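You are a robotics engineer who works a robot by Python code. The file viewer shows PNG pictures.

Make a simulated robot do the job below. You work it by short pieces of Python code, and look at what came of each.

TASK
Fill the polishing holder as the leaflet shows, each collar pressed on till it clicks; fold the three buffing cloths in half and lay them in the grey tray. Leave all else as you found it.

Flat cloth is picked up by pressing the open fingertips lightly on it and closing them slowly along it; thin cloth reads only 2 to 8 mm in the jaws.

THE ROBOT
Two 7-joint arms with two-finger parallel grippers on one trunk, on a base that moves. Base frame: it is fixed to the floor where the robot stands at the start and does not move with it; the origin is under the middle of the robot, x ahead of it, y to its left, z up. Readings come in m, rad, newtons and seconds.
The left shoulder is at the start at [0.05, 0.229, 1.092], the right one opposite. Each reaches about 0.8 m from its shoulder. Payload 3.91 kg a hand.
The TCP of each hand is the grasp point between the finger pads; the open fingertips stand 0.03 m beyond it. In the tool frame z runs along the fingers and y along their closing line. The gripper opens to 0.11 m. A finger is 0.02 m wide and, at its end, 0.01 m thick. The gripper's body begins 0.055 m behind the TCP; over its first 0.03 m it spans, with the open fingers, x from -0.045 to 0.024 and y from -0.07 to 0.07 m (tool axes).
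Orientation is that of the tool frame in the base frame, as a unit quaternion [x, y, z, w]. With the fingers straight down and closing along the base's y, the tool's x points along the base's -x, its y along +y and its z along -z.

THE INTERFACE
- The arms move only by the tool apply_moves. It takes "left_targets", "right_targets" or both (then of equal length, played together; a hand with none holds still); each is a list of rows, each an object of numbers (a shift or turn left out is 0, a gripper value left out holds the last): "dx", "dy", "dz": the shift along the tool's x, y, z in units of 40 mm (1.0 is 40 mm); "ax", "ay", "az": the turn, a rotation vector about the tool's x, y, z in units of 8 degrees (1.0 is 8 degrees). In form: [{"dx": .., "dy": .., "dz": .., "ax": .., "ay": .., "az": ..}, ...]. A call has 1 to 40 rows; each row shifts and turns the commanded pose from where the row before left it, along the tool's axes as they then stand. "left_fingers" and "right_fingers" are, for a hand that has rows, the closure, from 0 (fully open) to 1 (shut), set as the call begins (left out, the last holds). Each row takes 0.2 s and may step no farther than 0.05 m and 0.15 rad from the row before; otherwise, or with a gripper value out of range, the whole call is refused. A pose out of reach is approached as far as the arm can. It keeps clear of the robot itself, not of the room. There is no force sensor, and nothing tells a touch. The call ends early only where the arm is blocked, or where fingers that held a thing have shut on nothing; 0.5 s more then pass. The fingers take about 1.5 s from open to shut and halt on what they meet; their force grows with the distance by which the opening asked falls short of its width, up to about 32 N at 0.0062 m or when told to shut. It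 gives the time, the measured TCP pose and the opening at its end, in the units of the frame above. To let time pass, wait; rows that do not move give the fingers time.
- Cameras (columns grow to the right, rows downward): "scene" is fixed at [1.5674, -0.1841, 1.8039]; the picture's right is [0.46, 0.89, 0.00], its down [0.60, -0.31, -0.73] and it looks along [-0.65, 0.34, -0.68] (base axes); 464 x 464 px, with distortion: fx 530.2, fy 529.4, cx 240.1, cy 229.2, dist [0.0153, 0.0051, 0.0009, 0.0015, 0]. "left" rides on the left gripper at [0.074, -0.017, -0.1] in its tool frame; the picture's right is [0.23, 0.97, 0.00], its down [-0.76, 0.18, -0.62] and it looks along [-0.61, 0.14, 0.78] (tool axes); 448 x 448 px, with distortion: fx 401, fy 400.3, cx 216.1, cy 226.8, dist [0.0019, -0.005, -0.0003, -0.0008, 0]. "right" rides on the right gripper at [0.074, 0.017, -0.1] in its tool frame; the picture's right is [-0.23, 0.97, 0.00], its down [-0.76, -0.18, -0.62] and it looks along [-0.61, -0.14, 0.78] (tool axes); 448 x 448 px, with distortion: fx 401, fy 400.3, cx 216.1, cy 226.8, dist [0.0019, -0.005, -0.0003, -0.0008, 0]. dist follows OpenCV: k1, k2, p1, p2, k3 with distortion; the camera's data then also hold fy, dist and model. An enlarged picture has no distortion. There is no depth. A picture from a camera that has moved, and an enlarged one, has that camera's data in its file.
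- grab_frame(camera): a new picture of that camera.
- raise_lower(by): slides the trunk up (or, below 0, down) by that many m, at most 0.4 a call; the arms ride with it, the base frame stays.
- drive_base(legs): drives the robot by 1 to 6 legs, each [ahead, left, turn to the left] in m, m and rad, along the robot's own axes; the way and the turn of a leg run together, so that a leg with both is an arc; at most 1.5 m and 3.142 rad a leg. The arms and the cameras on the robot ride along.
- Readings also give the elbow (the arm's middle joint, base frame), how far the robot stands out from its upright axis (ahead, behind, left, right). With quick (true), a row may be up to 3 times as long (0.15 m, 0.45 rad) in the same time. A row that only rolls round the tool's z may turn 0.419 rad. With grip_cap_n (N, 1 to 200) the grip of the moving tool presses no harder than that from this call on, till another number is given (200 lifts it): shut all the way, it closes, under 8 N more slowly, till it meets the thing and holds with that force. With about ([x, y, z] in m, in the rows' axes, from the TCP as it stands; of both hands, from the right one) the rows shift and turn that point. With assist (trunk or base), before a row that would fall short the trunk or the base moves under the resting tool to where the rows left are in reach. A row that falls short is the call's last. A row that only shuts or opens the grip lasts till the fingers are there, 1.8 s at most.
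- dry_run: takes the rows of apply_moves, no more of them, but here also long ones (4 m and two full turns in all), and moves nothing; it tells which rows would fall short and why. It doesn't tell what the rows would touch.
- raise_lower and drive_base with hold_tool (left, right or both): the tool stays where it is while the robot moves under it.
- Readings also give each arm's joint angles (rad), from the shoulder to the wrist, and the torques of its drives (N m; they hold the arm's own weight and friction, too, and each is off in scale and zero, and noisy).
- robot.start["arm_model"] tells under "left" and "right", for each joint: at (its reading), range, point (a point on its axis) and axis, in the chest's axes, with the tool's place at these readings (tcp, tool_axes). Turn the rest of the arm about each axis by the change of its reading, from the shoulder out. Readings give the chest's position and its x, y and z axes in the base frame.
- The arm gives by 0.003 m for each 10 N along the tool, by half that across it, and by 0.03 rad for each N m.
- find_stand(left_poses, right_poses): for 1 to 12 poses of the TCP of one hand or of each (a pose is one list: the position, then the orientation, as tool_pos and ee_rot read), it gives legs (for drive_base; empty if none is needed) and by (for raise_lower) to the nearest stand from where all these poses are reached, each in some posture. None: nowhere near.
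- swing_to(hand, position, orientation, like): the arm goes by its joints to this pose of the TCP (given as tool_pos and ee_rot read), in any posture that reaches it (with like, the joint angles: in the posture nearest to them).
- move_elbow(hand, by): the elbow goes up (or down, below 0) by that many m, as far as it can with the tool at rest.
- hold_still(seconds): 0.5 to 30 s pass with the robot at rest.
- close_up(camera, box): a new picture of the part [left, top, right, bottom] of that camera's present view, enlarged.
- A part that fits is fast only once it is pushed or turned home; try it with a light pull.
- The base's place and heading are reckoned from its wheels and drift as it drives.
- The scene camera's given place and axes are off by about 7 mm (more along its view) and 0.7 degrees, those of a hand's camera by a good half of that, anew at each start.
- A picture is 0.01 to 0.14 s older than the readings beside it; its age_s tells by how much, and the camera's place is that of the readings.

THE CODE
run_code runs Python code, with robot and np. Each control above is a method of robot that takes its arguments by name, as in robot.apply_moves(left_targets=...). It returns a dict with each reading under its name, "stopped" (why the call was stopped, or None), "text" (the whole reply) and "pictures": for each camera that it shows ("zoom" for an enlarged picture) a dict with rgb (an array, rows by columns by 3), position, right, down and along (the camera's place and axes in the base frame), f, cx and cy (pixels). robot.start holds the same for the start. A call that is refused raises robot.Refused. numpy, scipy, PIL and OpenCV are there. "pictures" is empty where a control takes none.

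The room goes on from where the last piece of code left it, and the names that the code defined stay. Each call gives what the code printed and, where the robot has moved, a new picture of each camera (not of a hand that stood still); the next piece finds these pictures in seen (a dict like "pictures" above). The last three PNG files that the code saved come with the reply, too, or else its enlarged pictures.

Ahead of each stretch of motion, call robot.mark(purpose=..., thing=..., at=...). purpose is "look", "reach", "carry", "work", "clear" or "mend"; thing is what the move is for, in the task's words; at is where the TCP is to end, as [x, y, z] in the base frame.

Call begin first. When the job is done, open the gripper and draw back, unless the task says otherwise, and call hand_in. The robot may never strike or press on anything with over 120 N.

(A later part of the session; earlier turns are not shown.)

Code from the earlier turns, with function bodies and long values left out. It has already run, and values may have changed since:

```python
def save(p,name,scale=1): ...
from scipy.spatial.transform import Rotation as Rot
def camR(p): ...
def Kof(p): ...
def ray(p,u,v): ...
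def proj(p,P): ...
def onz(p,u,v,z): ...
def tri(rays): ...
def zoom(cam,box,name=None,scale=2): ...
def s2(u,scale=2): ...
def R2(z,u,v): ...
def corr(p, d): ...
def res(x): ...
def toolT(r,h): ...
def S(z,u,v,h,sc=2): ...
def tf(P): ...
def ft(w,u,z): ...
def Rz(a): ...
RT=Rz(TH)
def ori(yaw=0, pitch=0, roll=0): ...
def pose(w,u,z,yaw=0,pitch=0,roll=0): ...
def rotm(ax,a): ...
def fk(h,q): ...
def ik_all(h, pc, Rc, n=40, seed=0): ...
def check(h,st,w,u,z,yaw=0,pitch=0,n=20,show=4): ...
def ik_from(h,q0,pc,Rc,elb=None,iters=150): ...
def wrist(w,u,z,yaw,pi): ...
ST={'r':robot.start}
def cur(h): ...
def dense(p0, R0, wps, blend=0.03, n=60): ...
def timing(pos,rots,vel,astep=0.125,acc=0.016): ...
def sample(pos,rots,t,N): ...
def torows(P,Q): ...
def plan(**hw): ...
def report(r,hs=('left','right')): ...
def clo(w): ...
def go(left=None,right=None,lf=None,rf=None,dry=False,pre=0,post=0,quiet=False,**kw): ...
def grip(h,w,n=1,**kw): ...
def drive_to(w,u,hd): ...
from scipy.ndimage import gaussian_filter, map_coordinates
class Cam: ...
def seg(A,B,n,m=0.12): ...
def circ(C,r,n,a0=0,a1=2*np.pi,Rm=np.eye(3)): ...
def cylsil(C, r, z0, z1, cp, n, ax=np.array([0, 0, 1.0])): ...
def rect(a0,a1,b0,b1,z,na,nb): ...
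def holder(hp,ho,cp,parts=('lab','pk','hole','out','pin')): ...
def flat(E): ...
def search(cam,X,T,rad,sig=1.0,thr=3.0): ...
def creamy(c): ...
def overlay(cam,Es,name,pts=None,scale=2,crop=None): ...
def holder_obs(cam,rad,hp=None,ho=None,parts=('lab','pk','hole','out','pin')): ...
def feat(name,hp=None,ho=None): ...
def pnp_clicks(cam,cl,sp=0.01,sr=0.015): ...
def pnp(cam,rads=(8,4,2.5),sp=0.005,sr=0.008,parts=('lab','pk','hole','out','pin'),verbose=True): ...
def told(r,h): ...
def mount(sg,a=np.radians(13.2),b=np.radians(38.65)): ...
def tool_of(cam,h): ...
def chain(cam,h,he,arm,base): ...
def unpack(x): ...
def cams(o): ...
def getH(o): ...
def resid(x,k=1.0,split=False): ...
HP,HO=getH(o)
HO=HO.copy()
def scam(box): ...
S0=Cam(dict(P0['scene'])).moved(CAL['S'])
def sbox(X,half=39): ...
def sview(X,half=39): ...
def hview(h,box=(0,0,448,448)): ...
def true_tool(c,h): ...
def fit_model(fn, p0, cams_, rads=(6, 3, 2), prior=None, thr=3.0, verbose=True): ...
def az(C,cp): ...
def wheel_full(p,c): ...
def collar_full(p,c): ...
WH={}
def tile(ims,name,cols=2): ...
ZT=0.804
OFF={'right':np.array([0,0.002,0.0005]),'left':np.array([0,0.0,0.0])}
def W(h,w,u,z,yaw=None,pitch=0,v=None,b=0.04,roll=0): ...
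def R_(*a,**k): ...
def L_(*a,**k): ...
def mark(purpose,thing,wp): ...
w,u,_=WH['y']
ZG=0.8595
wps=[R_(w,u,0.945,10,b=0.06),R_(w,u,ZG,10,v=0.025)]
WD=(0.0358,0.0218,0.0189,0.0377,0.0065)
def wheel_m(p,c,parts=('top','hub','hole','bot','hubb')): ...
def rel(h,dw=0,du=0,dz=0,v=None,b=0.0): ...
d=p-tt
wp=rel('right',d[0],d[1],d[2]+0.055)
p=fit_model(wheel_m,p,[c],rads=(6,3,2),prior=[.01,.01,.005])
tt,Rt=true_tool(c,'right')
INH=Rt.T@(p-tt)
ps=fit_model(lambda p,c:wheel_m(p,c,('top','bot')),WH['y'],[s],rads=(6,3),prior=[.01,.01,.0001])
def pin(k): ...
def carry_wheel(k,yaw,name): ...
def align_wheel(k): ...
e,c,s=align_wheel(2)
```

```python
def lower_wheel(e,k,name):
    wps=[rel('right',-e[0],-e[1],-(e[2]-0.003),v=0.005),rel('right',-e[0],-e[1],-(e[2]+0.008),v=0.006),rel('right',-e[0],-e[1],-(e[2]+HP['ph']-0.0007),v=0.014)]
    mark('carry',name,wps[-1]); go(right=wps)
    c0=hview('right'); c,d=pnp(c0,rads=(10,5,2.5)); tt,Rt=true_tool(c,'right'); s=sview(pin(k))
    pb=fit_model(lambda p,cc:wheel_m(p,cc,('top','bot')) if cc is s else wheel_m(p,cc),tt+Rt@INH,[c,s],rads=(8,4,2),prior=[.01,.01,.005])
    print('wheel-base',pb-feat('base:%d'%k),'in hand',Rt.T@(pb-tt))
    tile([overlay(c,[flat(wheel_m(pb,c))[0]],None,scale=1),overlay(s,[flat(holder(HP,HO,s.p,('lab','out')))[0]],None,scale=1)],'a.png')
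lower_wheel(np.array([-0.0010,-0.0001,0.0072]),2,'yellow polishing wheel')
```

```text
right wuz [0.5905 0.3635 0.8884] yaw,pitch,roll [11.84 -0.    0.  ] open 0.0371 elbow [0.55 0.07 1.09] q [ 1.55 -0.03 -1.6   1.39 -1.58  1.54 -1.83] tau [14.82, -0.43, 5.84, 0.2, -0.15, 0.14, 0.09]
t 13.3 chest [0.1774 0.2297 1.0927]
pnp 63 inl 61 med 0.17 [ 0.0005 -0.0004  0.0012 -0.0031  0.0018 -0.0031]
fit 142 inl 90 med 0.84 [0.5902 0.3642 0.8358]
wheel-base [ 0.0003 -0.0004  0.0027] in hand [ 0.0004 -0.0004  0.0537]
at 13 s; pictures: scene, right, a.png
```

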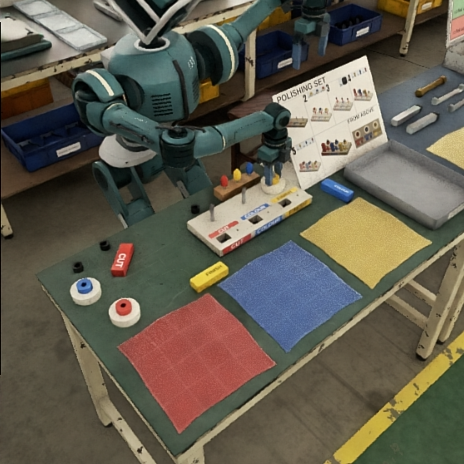

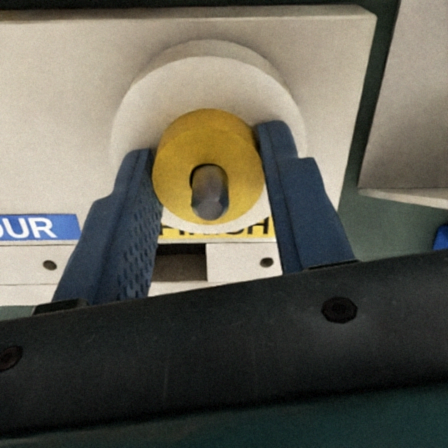

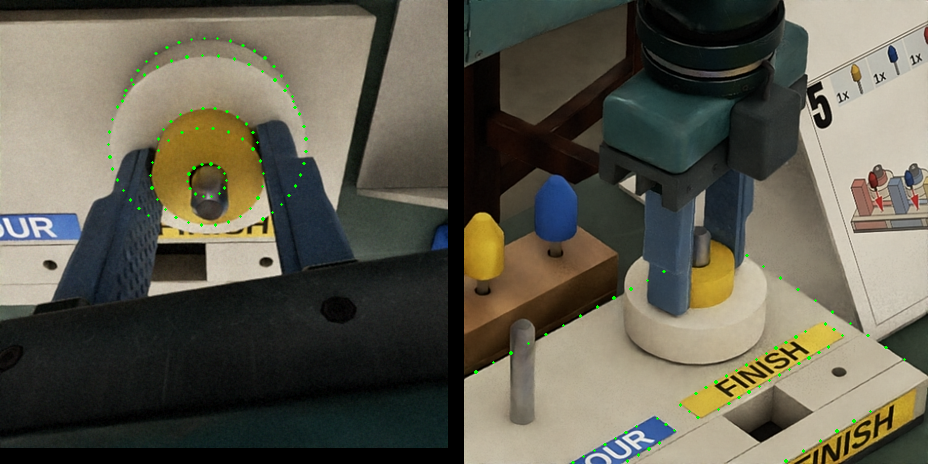

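```python
def release(h,w,name,dz=0.0):
    wp=rel(h,dz=dz); mark('clear',name,wp)
    return robot.apply_moves(**{h+'_targets':torows(np.array([cur(h)[0],wp[0]]),Rot.from_matrix(np.array([cur(h)[1]]*2))),h+'_fingers':clo(w)})
def goto_wheel(n,yaw,name,off):
    w,u,_=WH[n]; old=OFF['right'].copy(); OFF['right']=np.array(off); p,_=told(ST['r'],'right')
    wps=[rel('right',dz=0.95-p[2],b=0.025),R_(w,u,0.95,yaw,b=0.06),R_(w,u,ZG,yaw,v=0.025)]; OFF['right']=old
    mark('reach',name,wps[-1]); go(right=wps,rf=0.066,pre=1)
    c=hview('right'); tt=true_tool(c,'right')[0]
    p=fit_model(lambda p,c:wheel_m(p,c,('hub','hole')),tt-[0,0,0.056],[c],rads=(16,8,3),prior=[.01,.01,.002]); p=fit_model(wheel_m,p,[c],rads=(4,2),prior=[.01,.01,.005])
    print('wheel-tool',p-tt,'true-told',WH[n]-(p-tt)-told(ST['r'],'right')[0]); overlay(c,[flat(wheel_m(p,c))[0]],'a.png',scale=1); return p-tt
mark('clear','yellow polishing wheel',rel('right',dz=-0.002)); go(right=[rel('right',dz=-0.002)],rf=0.06,quiet=True)
d=goto_wheel('b',-20,'blue polishing wheel',[0.001,0.004,0.003])
```

```text
right wuz [ 0.5803 -0.26    0.8569] yaw,pitch,roll [-19.63   0.13  -0.22] open 0.0661 elbow [ 0.29 -0.3   1.09] q [ 1.42  1.61 -1.56  1.72 -1.59  1.43 -2.59] tau [6.16, 1.92, 6.04, 0.88, -0.05, 0.01, 0.04]
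t 19.1 chest [0.1773 0.2299 1.09  ]
fit 38 inl 35 med 0.14 [ 0.5773 -0.2598  0.8007]
fit 103 inl 96 med 0.21 [ 0.5772 -0.2597  0.8009]
wheel-tool [-0.0045 -0.0016 -0.0562] true-told [0.0034 0.0059 0.0033]
at 19 s; pictures: scene, right, a.png
```

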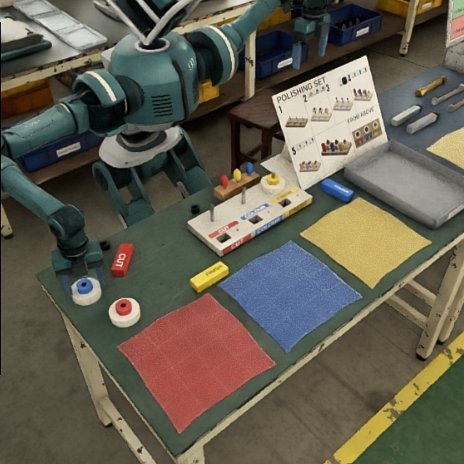

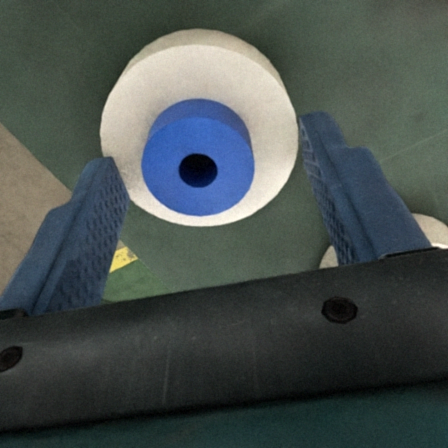

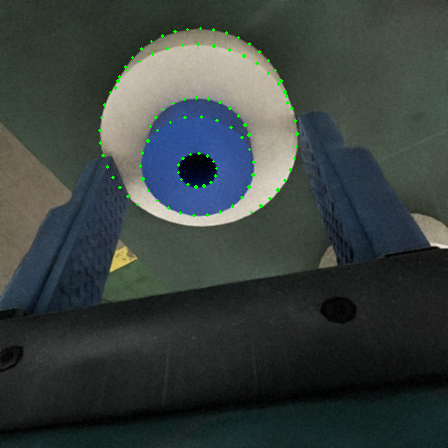

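```python
def take_wheel(d,name):
    global INH
    wp=rel('right',d[0],d[1],d[2]+0.0552)
    mark('reach',name,wp); go(right=[wp],rf=0.0,grip_cap_n=20,post=3)
    c=hview('right'); tt,Rt=true_tool(c,'right'); p=fit_model(wheel_m,tt+Rt@np.array([0,0,0.055]),[c],rads=(6,3,2),prior=[.01,.01,.005]); INH=Rt.T@(p-tt); print('in hand',INH)
    assert 0.034<ST['r']['right_opening']<0.04
take_wheel(d,'blue polishing wheel')
OFF['right']=np.array([0.0,0.002,0.001])
carry_wheel(1,5,'blue polishing wheel')
e,c,s=align_wheel(1)
```

```text
right wuz [ 0.5759 -0.2614  0.8559] yaw,pitch,roll [-19.63   0.14  -0.34] open 0.0365 elbow [ 0.28 -0.3   1.09] q [ 1.42  1.62 -1.56  1.74 -1.59  1.43 -2.59] tau [6.12, 1.69, 6.18, 0.62, 0.03, 0.1, 0.07]
t 20.4 chest [0.1772 0.2299 1.09  ]
fit 98 inl 89 med 0.2 [ 0.5771 -0.2599  0.801 ]
in hand [-0.0002 -0.0002  0.0552]
right wuz [0.5922 0.2476 0.9544] yaw,pitch,roll [ 4.74 -0.    0.  ] open 0.0362 elbow [ 0.55 -0.05  1.12] q [ 1.67  0.34 -1.52  1.74 -1.46  1.64 -1.72] tau [14.43, 0.47, 6.83, -0.48, 0.07, 0.13, 0.02]
t 24.6 chest [0.1772 0.2299 1.0912]
pnp 89 inl 81 med 0.14 [-0.0003  0.0005 -0.0002 -0.0017 -0.002  -0.0011]
fit 92 inl 84 med 0.18 [0.5926 0.2492 0.8993]
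fit 147 inl 124 med 0.38 [0.5923 0.2494 0.9004]
true-told [0.0001 0.0019 0.0003] wheel-pin hand [ 0.0027 -0.0004  0.009 ] both [ 0.0023 -0.0003  0.0101]
at 25 s; pictures: scene, right, a.png
```

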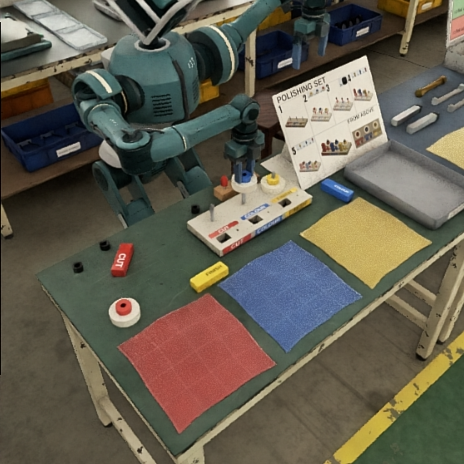

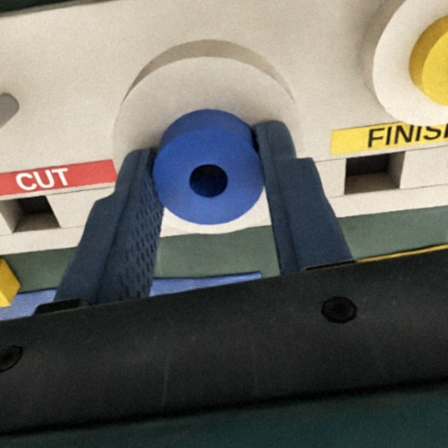

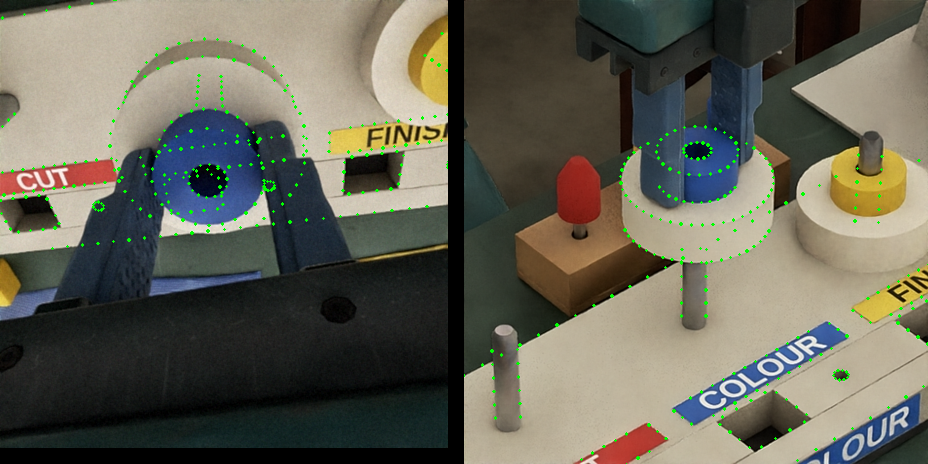

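```python
CMDR={'right':RT@Rot.from_rotvec(np.radians([0.2,0,-0.22])).as_matrix()@RT.T@ori(5),'left':None}
def cur(h):
    p,Rm=toolT(ST['r'],h); return p,(Rm if CMDR.get(h) is None else CMDR[h])
def report(r,hs=('left','right')):
    ST['r']=r
    if r.get('stopped'): print('STOPPED',r['stopped'])
    for h in hs:
        p,Rm=toolT(r,h); e=Rot.from_matrix(RT.T@Rm@(RT.T@ori()).T).as_euler('ZYX',degrees=True)
        print(h,'wuz',tf(p),'ypr',np.round([e[0],-e[1],e[2]],2),'open',r[h+'_opening'],'elbow',np.round(tf(np.array(r[h+'_elbow'])),2),'q',np.round(r[h+'_joint angles'],2),'tau',r[h+'_joint torques'])
    print('t',r['clock'],'chest',tf(np.array(r['chest position'])))
LOG=[]
def go(left=None,right=None,lf=None,rf=None,dry=False,pre=0,post=0,quiet=False,**kw):
    rows=plan(left=left,right=right); endR={}
    for h,wps in (('left',left),('right',right)):
        if wps is None: continue
        endR[h]=cur(h)[1]
        for w_ in wps:
            if w_[1] is not None: endR[h]=w_[1]
    rows={h:[{'dx':0.0}]*pre+v+[{'dx':0.0}]*post for h,v in rows.items()}
    N=len(next(iter(rows.values())))
    if dry:
        print(N,robot.dry_run(**{h+'_targets':v[:40] for h,v in rows.items()})['text']); return
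    for k in range(0,N,40):
        a={h+'_targets':v[k:k+40] for h,v in rows.items()}
        if lf is not None and k==0: a['left_fingers']=clo(lf)
        if rf is not None and k==0: a['right_fingers']=clo(rf)
        r=robot.apply_moves(**a,**kw); ST['r']=r; LOG.append(r)
        if r.get('stopped'): break
    for h in rows:
        CMDR[h]=endR[h]
        Rm=toolT(r,h)[1]; dev=Rot.from_matrix(Rm.T@endR[h]).magnitude(); miss=tf(toolT(r,h)[0]-(left if h=='left' else right)[-1][0])
        if r.get('stopped') or dev>0.03: CMDR[h]=None; print('orientation reset',h,dev)
        if not quiet or np.linalg.norm(miss)>0.003: print(h,'miss mm',np.round(miss*1000,1))
    if not quiet or r.get('stopped'): report(r,tuple(rows))
    return r
lower_wheel(e,1,'blue polishing wheel')
```

```text
right miss mm [-0.1 -0.1 -0.5]
right wuz [0.5897 0.2477 0.8873] ypr [4.74 0.02 0.11] open 0.0362 elbow [ 0.55 -0.05  1.09] q [ 1.56  0.34 -1.6   1.77 -1.59  1.54 -1.71] tau [14.55, 0.04, 6.59, 0.58, -0.01, 0.02, 0.04]
t 26.6 chest [0.1772 0.2299 1.0912]
pnp 64 inl 61 med 0.27 [ 0.0002 -0.0001  0.0004 -0.0009 -0.0009 -0.0015]
fit 141 inl 100 med 0.55 [0.5899 0.2494 0.8346]
wheel-base [-0.0001 -0.0002  0.0015] in hand [ 0.0002 -0.0004  0.0535]
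at 27 s; pictures: scene, right, a.png
```

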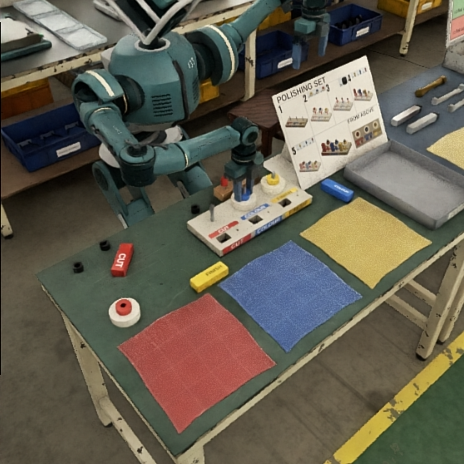

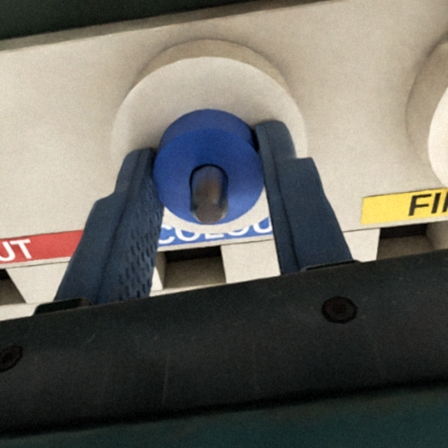

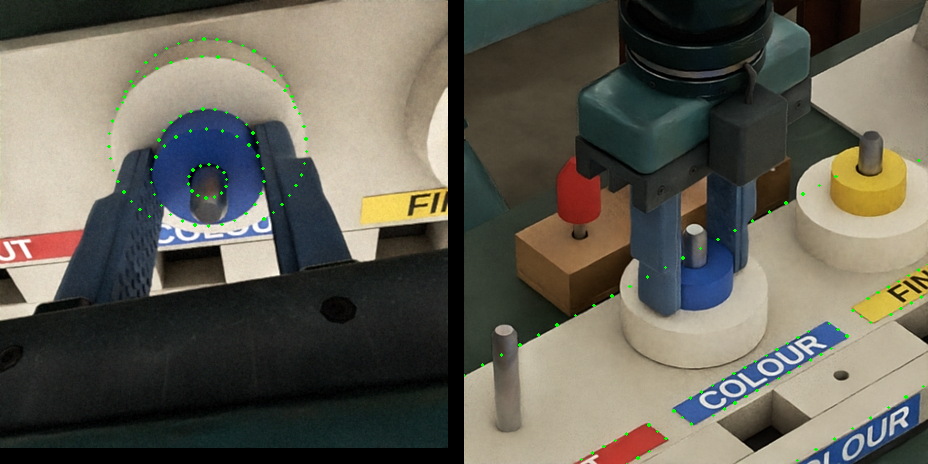

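```python
mark('clear','blue polishing wheel',rel('right',dz=-0.001)); go(right=[rel('right',dz=-0.001)],rf=0.06,quiet=True)
d=goto_wheel('r',-15,'red polishing wheel',[0.003,0.0055,0.0025])
```

```text
right miss mm [-0.5 -0.2 -1.4]
right wuz [ 0.6949 -0.223   0.8556] ypr [-15.05   0.22   0.23] open 0.0662 elbow [ 0.4  -0.27  1.08] q [ 1.47  1.22 -1.58  1.34 -1.58  1.46 -2.67] tau [12.16, 1.19, 6.2, 0.49, 0.05, 0.13, 0.05]
t 31.8 chest [0.1771 0.23   1.0914]
fit 37 inl 36 med 0.09 [ 0.6977 -0.2212  0.8016]
fit 103 inl 95 med 0.21 [ 0.6977 -0.2211  0.8017]
wheel-tool [ 0.0015 -0.0003 -0.0544] true-told [0.0019 0.006  0.0028]
at 32 s; pictures: scene, right, a.png
```

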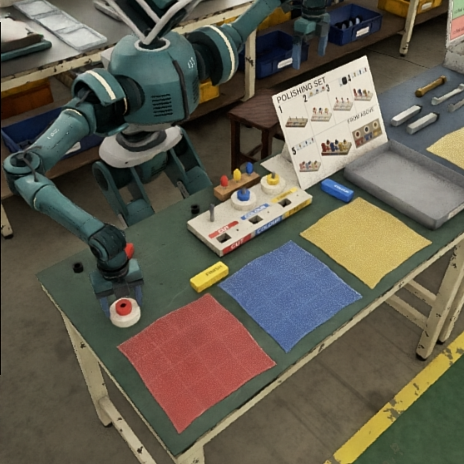

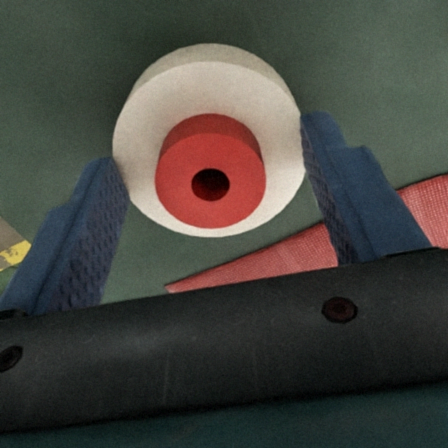

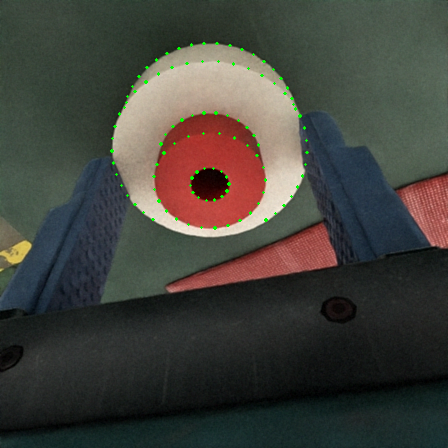

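```python
take_wheel(d,'red polishing wheel')
OFF['right']=np.array([0.0003,0.0025,0.002])
carry_wheel(0,0,'red polishing wheel')
e,c,s=align_wheel(0)
```

```text
right miss mm [0.3 0.2 0.3]
right wuz [ 0.6967 -0.2231  0.8567] ypr [-15.16   0.22   0.23] open 0.0369 elbow [ 0.4  -0.26  1.08] q [ 1.47  1.22 -1.57  1.33 -1.58  1.46 -2.67] tau [11.43, 0.72, 6.18, -0.38, 0.09, 0.12, 0.04]
t 33.0 chest [0.1771 0.23   1.0914]
fit 95 inl 87 med 0.16 [ 0.6975 -0.2209  0.8015]
in hand [ 0.0004 -0.0005  0.0553]
right miss mm [-0.3 -0.2  0.7]
right wuz [0.5895 0.1319 0.9517] ypr [-0.24  0.14  0.22] open 0.0362 elbow [ 0.51 -0.16  1.11] q [ 1.65  0.71 -1.5   1.99 -1.46  1.66 -1.76] tau [12.7, -0.31, 6.14, 0.32, -0.03, -0.09, 0.06]
t 36.5 chest [0.1771 0.23   1.0917]
pnp 56 inl 55 med 0.12 [ 0.0001  0.0006  0.0005  0.0008 -0.0002  0.0005]
fit 95 inl 86 med 0.23 [0.5899 0.1345 0.8972]
fit 145 inl 124 med 0.36 [0.5897 0.1346 0.8979]
true-told [0.0006 0.0028 0.0009] wheel-pin hand [-0.0002 -0.0001  0.0069] both [-0.0004  0.      0.0076]
at 36 s; pictures: scene, right, a.png
```

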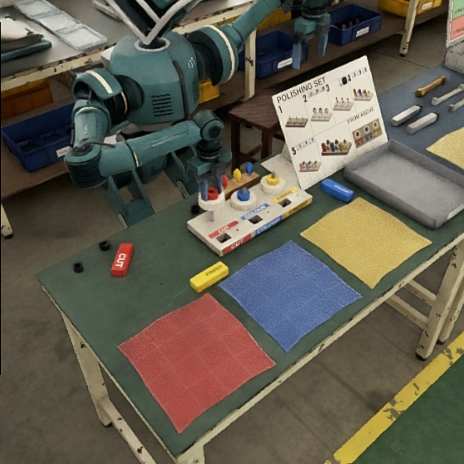

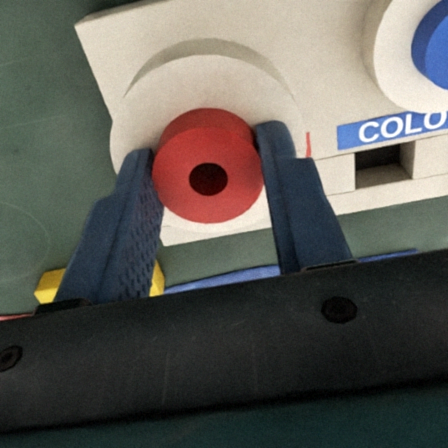

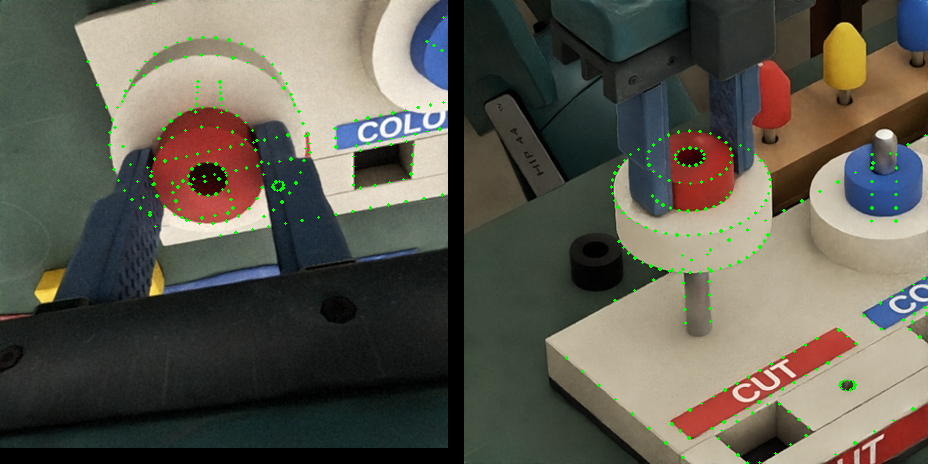

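```python
lower_wheel(e+[0,0,0.0005],0,'red polishing wheel')
```

```text
right miss mm [0.5 0.  0.1]
right wuz [0.5903 0.1319 0.8872] ypr [-0.24  0.14  0.22] open 0.0362 elbow [ 0.51 -0.16  1.09] q [ 1.54  0.72 -1.59  2.   -1.61  1.54 -1.76] tau [12.92, 0.14, 6.07, 0.71, 0.01, 0.01, 0.07]
t 38.3 chest [0.1774 0.2298 1.0929]
pnp 49 inl 47 med 0.25 [ 0.0014 -0.      0.0017  0.0024  0.0056  0.0024]
fit 141 inl 106 med 0.5 [0.5909 0.1343 0.8346]
wheel-base [ 0.0009 -0.0003  0.0015] in hand [ 0.0005 -0.0005  0.054 ]
at 38 s; pictures: scene, right, a.png
```

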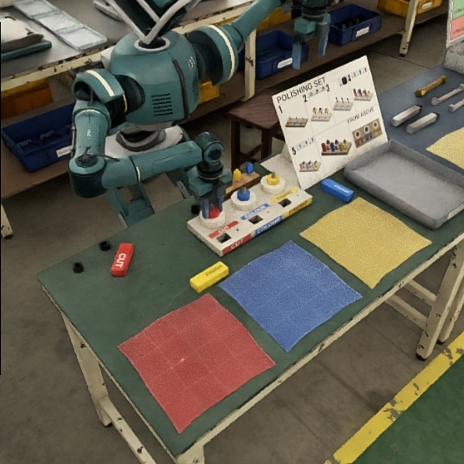

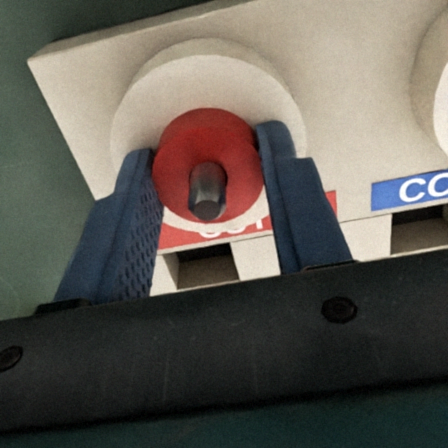

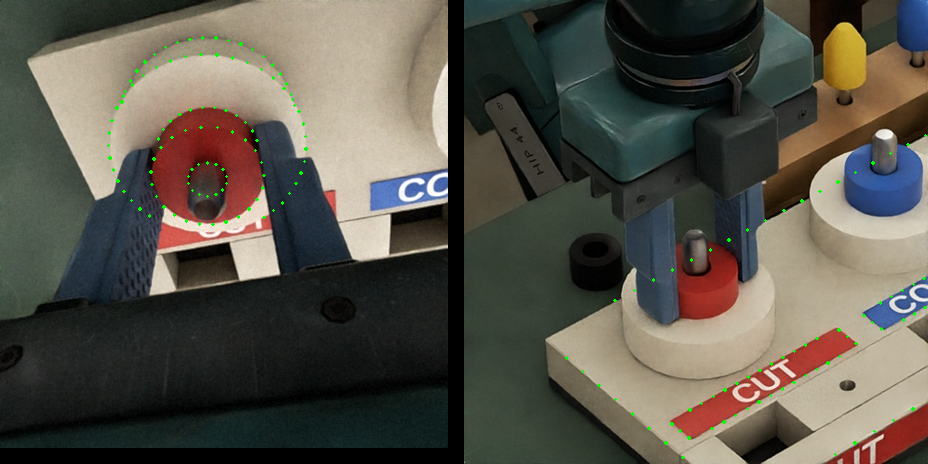

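```python
CO={'L':np.array([0.4985,0.1416,ZT]),'A':np.array([0.4625,-0.1363,ZT]),'B':np.array([0.4901,-0.2312,ZT])}
CD=(0.0129,0.0159,0.0062); ZC=0.035
def collar_m(p,c,parts=('bot','top','hole')):
    E=collar_full([*p[:3],*CD],c); return {k:E[k] for k in parts}
def see_collar(n):
    c=hview('right',(105,40,325,260)); tt,Rt=true_tool(c,'right')
    # coarse: dark blob
    g=c.sm(3).mean(2); uv=c.proj(tt-[0,0,ZC-0.016]); yy,xx=np.mgrid[:g.shape[0],:g.shape[1]]
    best=None
    for dw in np.arange(-0.008,0.0081,0.001):
        for du in np.arange(-0.008,0.0081,0.001):
            X,T,K=flat(collar_m(tt+[dw,du,-ZC],c,('top','hole'))); X2,_,_=flat({'a':circ(tt+[dw,du,-ZC+0.016],0.0035,12)}); X3,_,_=flat({'a':circ(tt+[dw,du,-ZC+0.016],0.0095,24)})
            a,b=c.proj(X2),c.proj(X3); sc=map_coordinates(g,[b[:,1],b[:,0]],order=1,mode='nearest'); sc=np.percentile(sc,20)-map_coordinates(g,[a[:,1],a[:,0]],order=1,mode='nearest').mean()*1.5
            if best is None or sc>best[0]: best=(sc,dw,du)
    p=fit_model(collar_m,tt+[best[1],best[2],-ZC],[c],rads=(12,6,3),prior=[.01,.01,.003],thr=1.0)
    print('collar-tool',p-tt,'true-told',CO[n]-(p-tt)-told(ST['r'],'right')[0]); overlay(c,[flat(collar_m(p,c))[0]],'a.png',scale=1); return p-tt
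def goto_collar(n,yaw,off,zt=0.94,b=0.05):
    w,u,_=CO[n]; old=OFF['right'].copy(); OFF['right']=np.array(off); p,_=told(ST['r'],'right')
    wps=[rel('right',dz=zt-p[2],b=0.02),R_(w,u,zt,yaw,b=b),R_(w,u,ZT+ZC,yaw,v=0.025)]; OFF['right']=old
    mark('reach','collar',wps[-1]); go(right=wps,rf=0.052,pre=1); return see_collar(n)
mark('clear','red polishing wheel',rel('right',dz=-0.001)); go(right=[rel('right',dz=-0.001)],rf=0.056,quiet=True)
d=goto_collar('L',0,[0.0007,0.0028,0.0015],zt=0.93,b=0.04)
```

```text
right miss mm [ 0.2  0.1 -0.1]
right wuz [0.498  0.1389 0.8374] ypr [-0.24  0.25  0.2 ] open 0.0522 elbow [ 0.51 -0.16  1.06] q [ 1.44  0.72 -1.69  2.29 -1.78  1.48 -1.47] tau [11.73, 0.78, 5.37, 2.0, 0.06, 0.1, 0.05]
t 41.3 chest [0.1774 0.2297 1.0919]
fit 50 inl 44 med 0.32 [0.4981 0.1413 0.8012]
collar-tool [-0.0004  0.0006 -0.0366] true-told [0.0008 0.0021 0.0032]
at 41 s; pictures: scene, right, a.png
```

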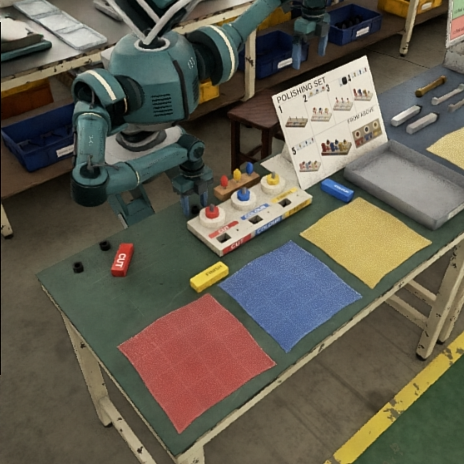

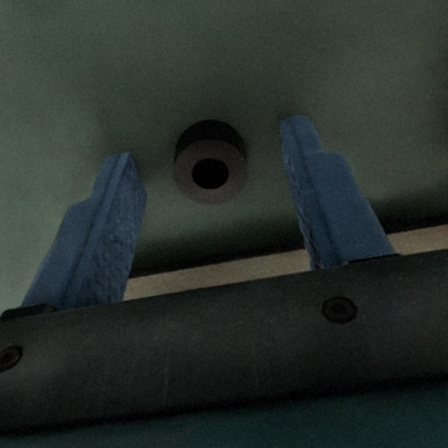

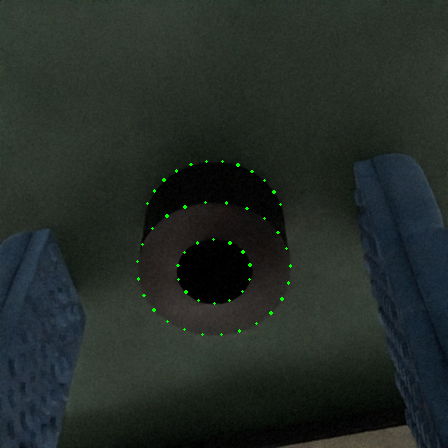

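```python
def take_collar(d):
    global INH
    wp=rel('right',d[0]+0.0003,d[1],d[2]+0.036)
    mark('reach','collar',wp); go(right=[wp],rf=0.0,grip_cap_n=200,post=3)
    c=hview('right',(105,40,325,260)); tt,Rt=true_tool(c,'right'); p=fit_model(collar_m,tt+Rt@np.array([0,0,0.036]),[c],rads=(8,4,3),prior=[.01,.01,.003],thr=1.0); INH=Rt.T@(p-tt); print('in hand',INH)
    assert 0.021<ST['r']['right_opening']<0.028
def carry_collar(k,yaw,zt=0.95):
    P=pin(k); p,_=told(ST['r'],'right')
    wps=[rel('right',dz=zt-p[2],b=0.05),R_(P[0],P[1],zt,yaw,b=0.025),R_(P[0],P[1],0.931,yaw,v=0.012)]
    mark('carry','collar',wps[-1]); go(right=wps)
def align_collar(k,extra=True):
    c0=hview('right'); c,d=pnp(c0,rads=(8,4,2.5),parts=('lab','pk','hole','out')); tt,Rt=true_tool(c,'right'); X0=tt+Rt@INH
    cz=hview('right',(105,40,325,260)).at(c.p,c.R); s=sview(pin(k),30)
    ph=fit_model(collar_m,X0,[cz],rads=(6,3),prior=[.01,.01,.002],thr=1.0)
    pb=fit_model(lambda p,cc:collar_m(p,cc,('bot','top','hole')),ph,[cz,s],rads=(6,4,2),prior=[.01,.01,.005],thr=1.0)
    # the wheel under it as a check of the hand camera's place
    pw=fit_model(lambda p,cc:wheel_m(p,cc,('top','bot','hubb')),feat('base:%d'%k),[c],rads=(4,2),prior=[.01,.01,.0003])
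    pws=fit_model(lambda p,cc:wheel_m(p,cc,('top','bot','hubb')),feat('base:%d'%k),[s],rads=(4,2),prior=[.01,.01,.0003])
    print('true-told',tt-told(ST['r'],'right')[0],'collar-pin hand',ph-pin(k),'both',pb-pin(k),'in hand',Rt.T@(pb-tt),'\nwheel by hand/scene',pw-feat('base:%d'%k),pws-feat('base:%d'%k))
    tile([overlay(cz,[flat(collar_m(pb,cz))[0],circ(pin(k),0.004,12)[0]],None,scale=1),overlay(s,[flat(collar_m(pb,s))[0],circ(pin(k),0.004,12)[0]],None,scale=1)],'a.png')
    return pb-pin(k),c,s
take_collar(d)
OFF['right']=np.array([0.0006,0.0026,0.0012])
carry_collar(0,0,0.945)
e,c,s=align_collar(0)
```

```text
right miss mm [-0.2 -0.1  0.4]
right wuz [0.4978 0.1395 0.8372] ypr [ 0.1  -0.11  0.01] open 0.0248 elbow [ 0.51 -0.16  1.06] q [ 1.44  0.72 -1.69  2.28 -1.78  1.48 -1.47] tau [10.93, 0.47, 5.18, 1.52, 0.05, 0.08, 0.13]
t 43.1 chest [0.1774 0.2297 1.0919]
fit 42 inl 36 med 0.29 [0.4978 0.1411 0.8013]
in hand [ 0.0001 -0.0002  0.0362]
right miss mm [-0.2  0.2 -0.3]
right wuz [0.5892 0.1322 0.9295] ypr [ 0.1  -0.13 -0.1 ] open 0.0248 elbow [ 0.51 -0.16  1.1 ] q [ 1.62  0.71 -1.53  1.99 -1.51  1.62 -1.77] tau [12.78, -0.34, 6.23, 0.36, 0.08, 0.07, 0.06]
t 45.2 chest [0.1772 0.2298 1.0905]
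pnp 65 inl 63 med 0.16 [ 0.0004  0.0003  0.0005  0.0008 -0.0007  0.0019]
fit 48 inl 33 med 0.69 [0.5902 0.1343 0.8933]
fit 84 inl 60 med 0.67 [0.5896 0.1346 0.8944]
fit 60 inl 50 med 0.25 [0.5907 0.1343 0.8327]
fit 66 inl 61 med 0.28 [0.5898 0.135  0.833 ]
true-told [0.0009 0.0024 0.0007] collar-pin hand [ 0.0001 -0.0003  0.003 ] both [-0.0004 -0.      0.0041] in hand [ 0.0004 -0.      0.0358] 
wheel by hand/scene [ 0.0007 -0.0003 -0.0004] [-0.0002  0.0003 -0.0001]
at 45 s; pictures: scene, right, a.png
```

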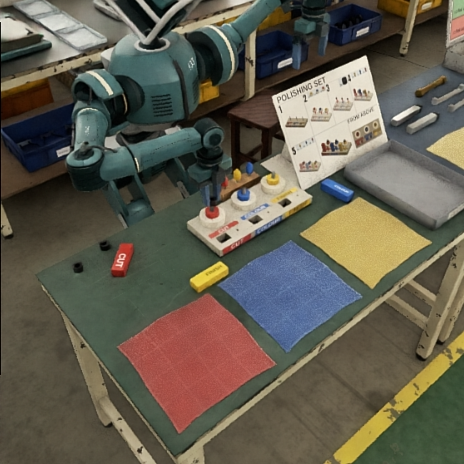

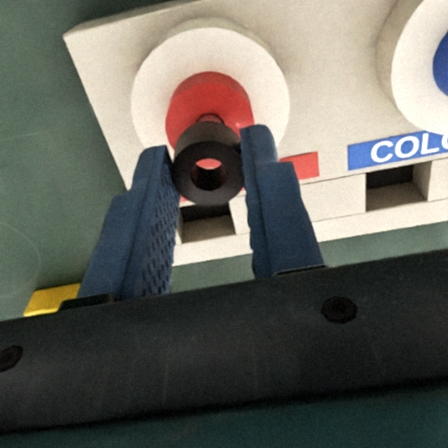

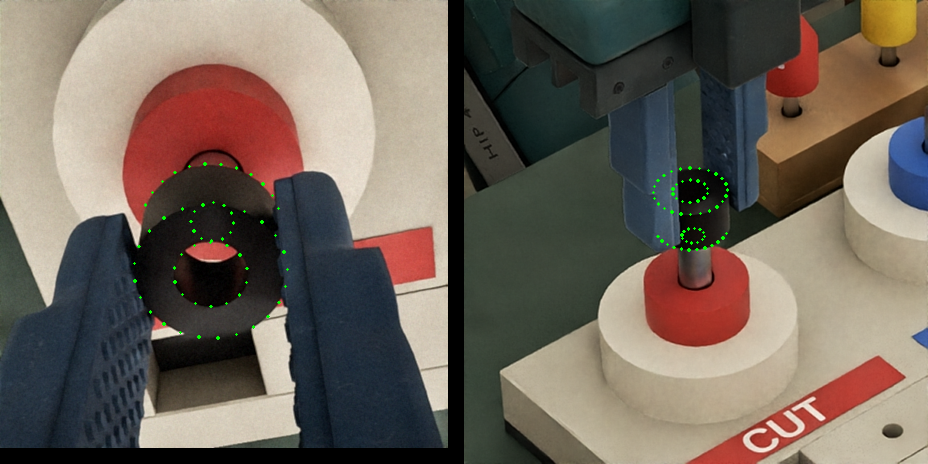

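```python
def jac(h,r):
    q=np.array(r[h+'_joint angles']); p,Rm,pts,axs=fk(h,q); Cx=np.array(r['chest axes']).T
    return (RT.T@Cx)@np.cross(axs,p-pts).T
def force(h,r1,r0):
    J=jac(h,r1); dt=np.array(r1[h+'_joint torques'])-np.array(r0[h+'_joint torques']); wgt=1/np.array([0.6,0.5,0.35,0.4,0.1,0.1,0.1])
    return np.linalg.lstsq(J.T*wgt[:,None],dt*wgt,rcond=None)[0]   # force that the hand puts on the world (w,u,z)
def collar_state(k,z0=None):
    c0=hview('right'); c,d=pnp(c0,rads=(10,5,2.5),parts=('lab','pk','hole','out'),verbose=False); tt,Rt=true_tool(c,'right')
    s=sview(pin(k),24); cz=hview('right',(105,40,325,260)).at(c.p,c.R); seat=feat('base:%d'%k)+[0,0,WD[3]]
    print('tool above seat',tt-seat,'true-told',tt-told(ST['r'],'right')[0])
    tile([overlay(cz,[],None,scale=2),overlay(s,[flat(collar_m(seat,s))[0][::2]],None,scale=2)],'a.png')
    return s,cz
def press_collar(e,k,over=0.006):
    global R0
    R0=ST['r']; D=e[2]+HP['ph']-WD[3]
    wps=[rel('right',-e[0],-e[1],-(e[2]-0.001),v=0.004),rel('right',-e[0],-e[1],-(D-0.003),v=0.007),rel('right',-e[0],-e[1],-(D+over),v=0.003)]
    mark('work','collar',wps[-1]); r=go(right=wps,post=1); print('F',force('right',r,R0))
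    return collar_state(k)
s,cz=press_collar(e,0)
```

```text
right miss mm [ 0.1 -0.   7.2]
right wuz [0.5897 0.1322 0.9071] ypr [ 0.1   0.11 -0.01] open 0.0248 elbow [ 0.51 -0.16  1.09] q [ 1.57  0.72 -1.56  2.   -1.56  1.58 -1.77] tau [7.86, -0.57, 1.9, -0.11, -0.12, -0.28, 0.06]
t 46.9 chest [0.1764 0.2299 1.0908]
F [  1.5299   1.4966 -15.3851]
tool above seat [ 0.0007 -0.0002  0.0375] true-told [0.001  0.0022 0.0012]
at 47 s; pictures: scene, right, a.png
```

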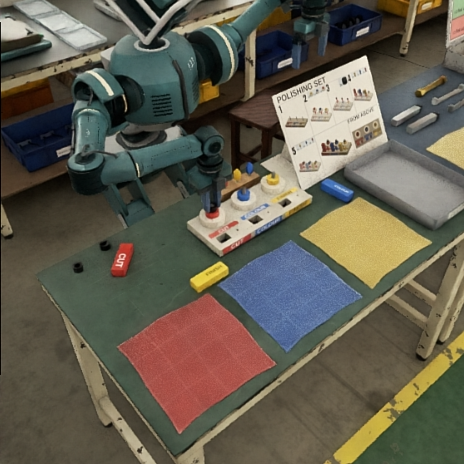

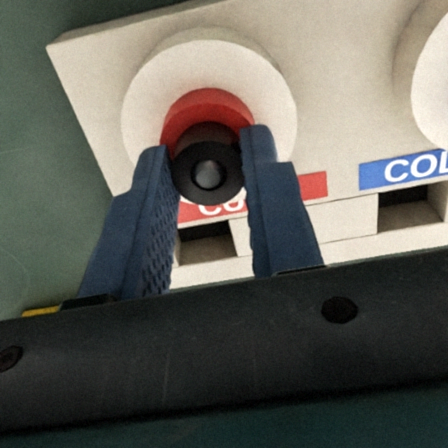

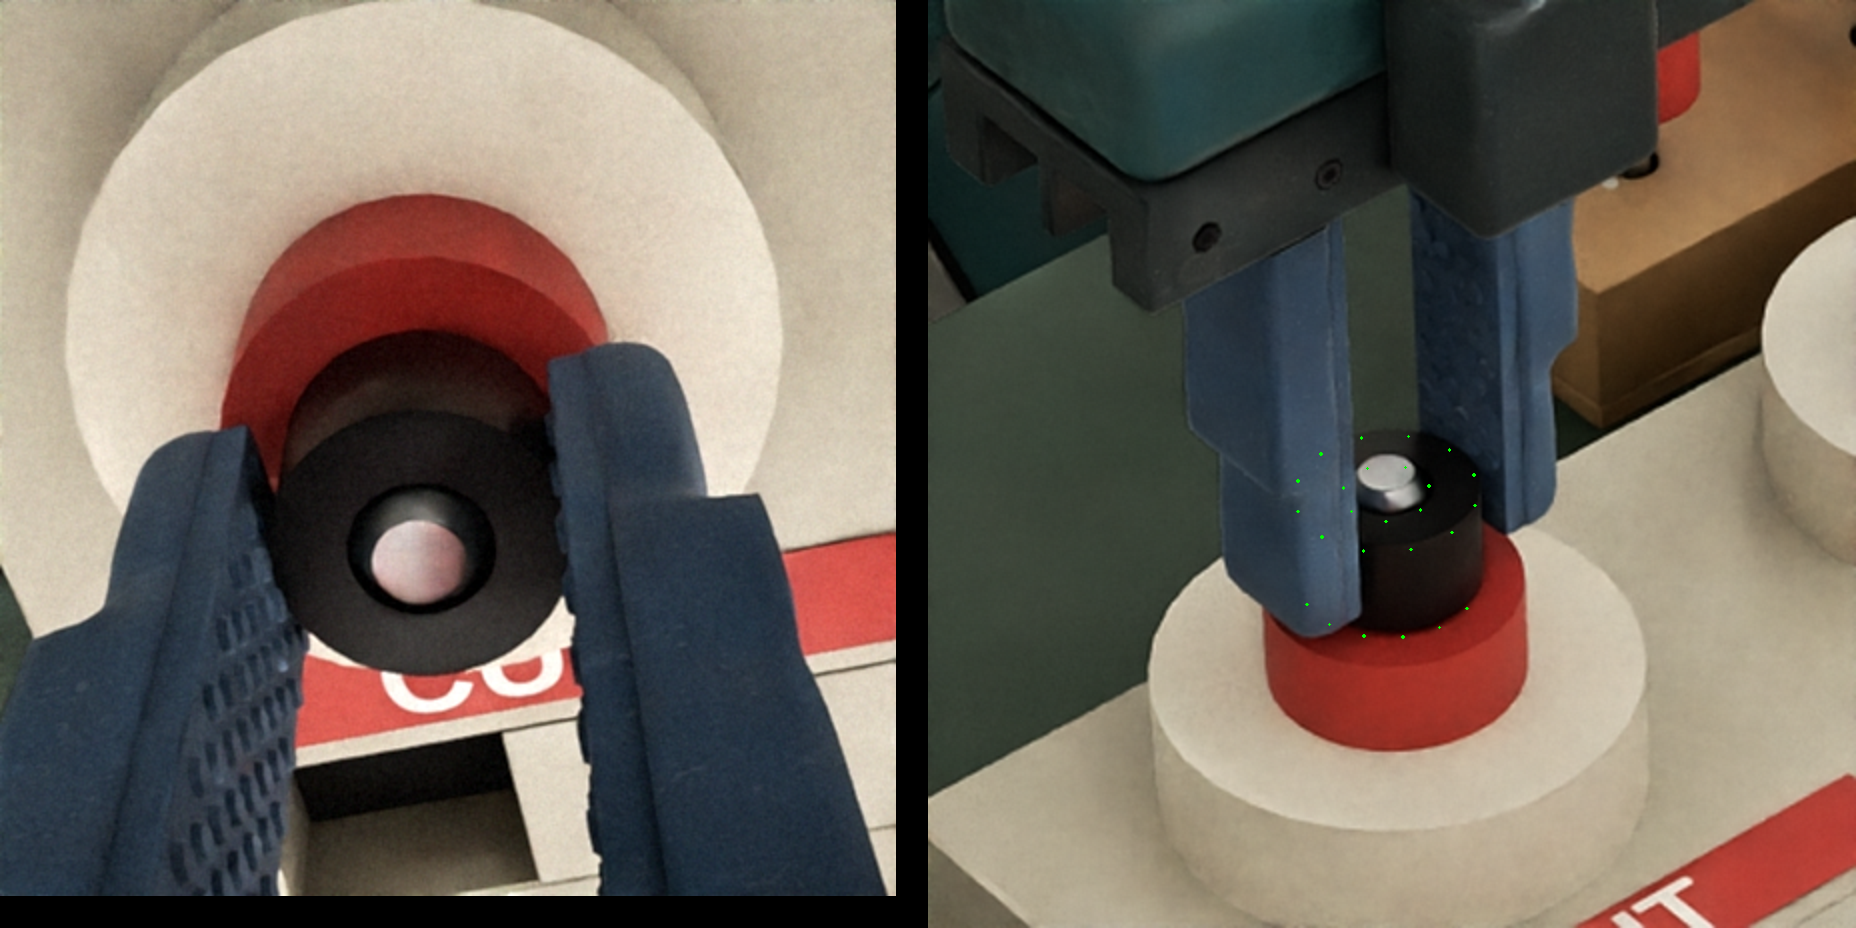

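```python
def push(dz,n=2):
    r=robot.apply_moves(right_targets=[{'dz':float(dz/0.04/n)}]*n); ST['r']=r; LOG.append(r)
    print('z',round(r['right_tool_pos'][2],4),'F',np.round(force('right',r,R0),1),r['stopped'],r['right_opening']); return r['right_tool_pos'][2]
z0=ST['r']['right_tool_pos'][2]; OVER=0.0072
mark('work','collar',rel('right',dz=-0.0015))
for i in range(2):
    z=push(0.003); OVER+=0.003-(z0-z)
    if z0-z>0.0009: break
    z0=z
print('over',OVER)
s,cz=collar_state(0)
```

```text
z 0.9069 F [  3.4   3.  -24.6] None 0.0248
z 0.9057 F [  3.7   4.  -29.3] None 0.0248
over 0.011799999999999932
tool above seat [ 0.0004 -0.      0.0364] true-told [0.0009 0.0025 0.0015]
at 48 s; pictures: scene, a.png
```

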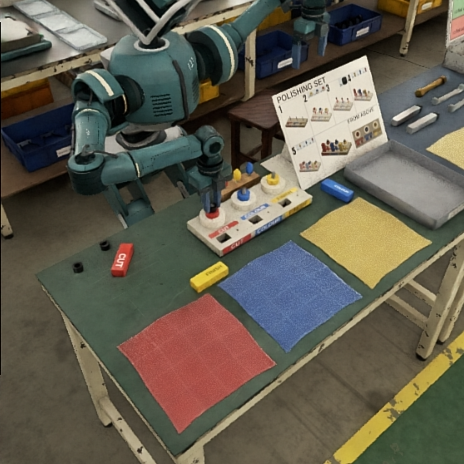

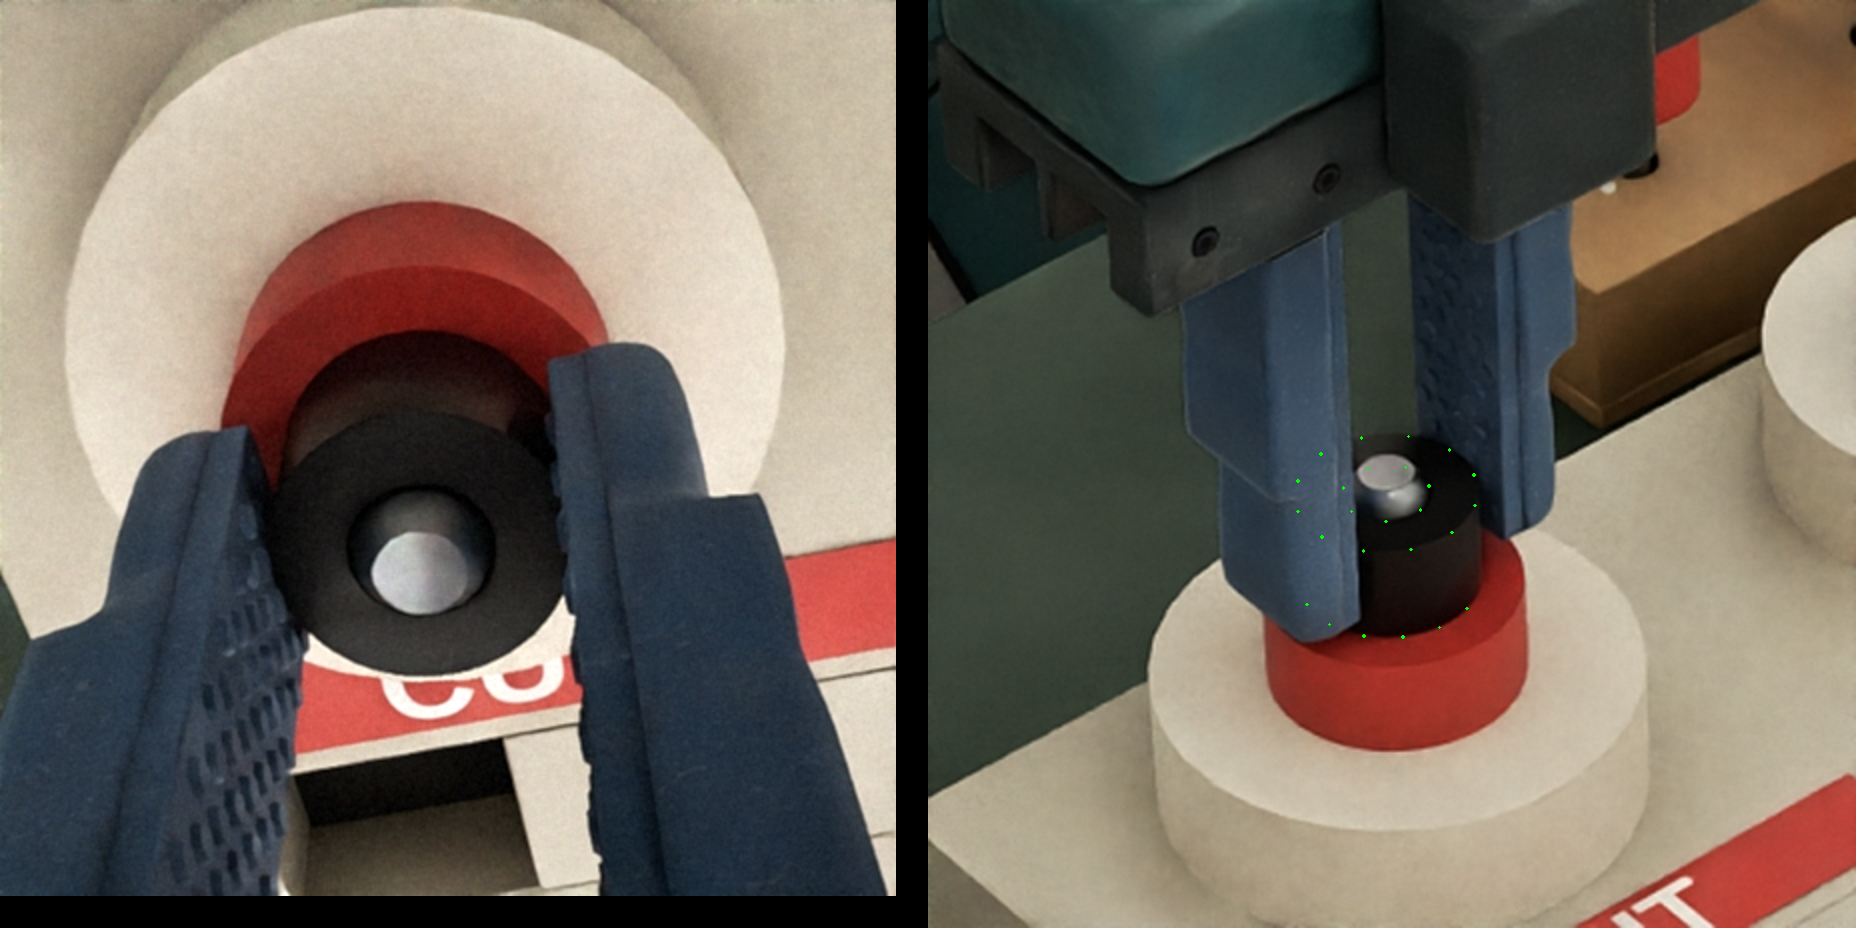

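```python
zs=ST['r']['right_tool_pos'][2]
mark('work','collar',rel('right',dz=0.0))
z=push(-(OVER+0.0025),3); print('rose mm',(z-zs)*1000)
s=sview(pin(0),24); seat=feat('base:0')+[0,0,WD[3]]; overlay(s,[flat(collar_m(seat,s))[0][::2]],'a.png')
```

```text
z 0.9054 F [-0.3 -1.1  8.3] None 0.0248
rose mm -0.29999999999996696
at 49 s; pictures: scene, a.png
```

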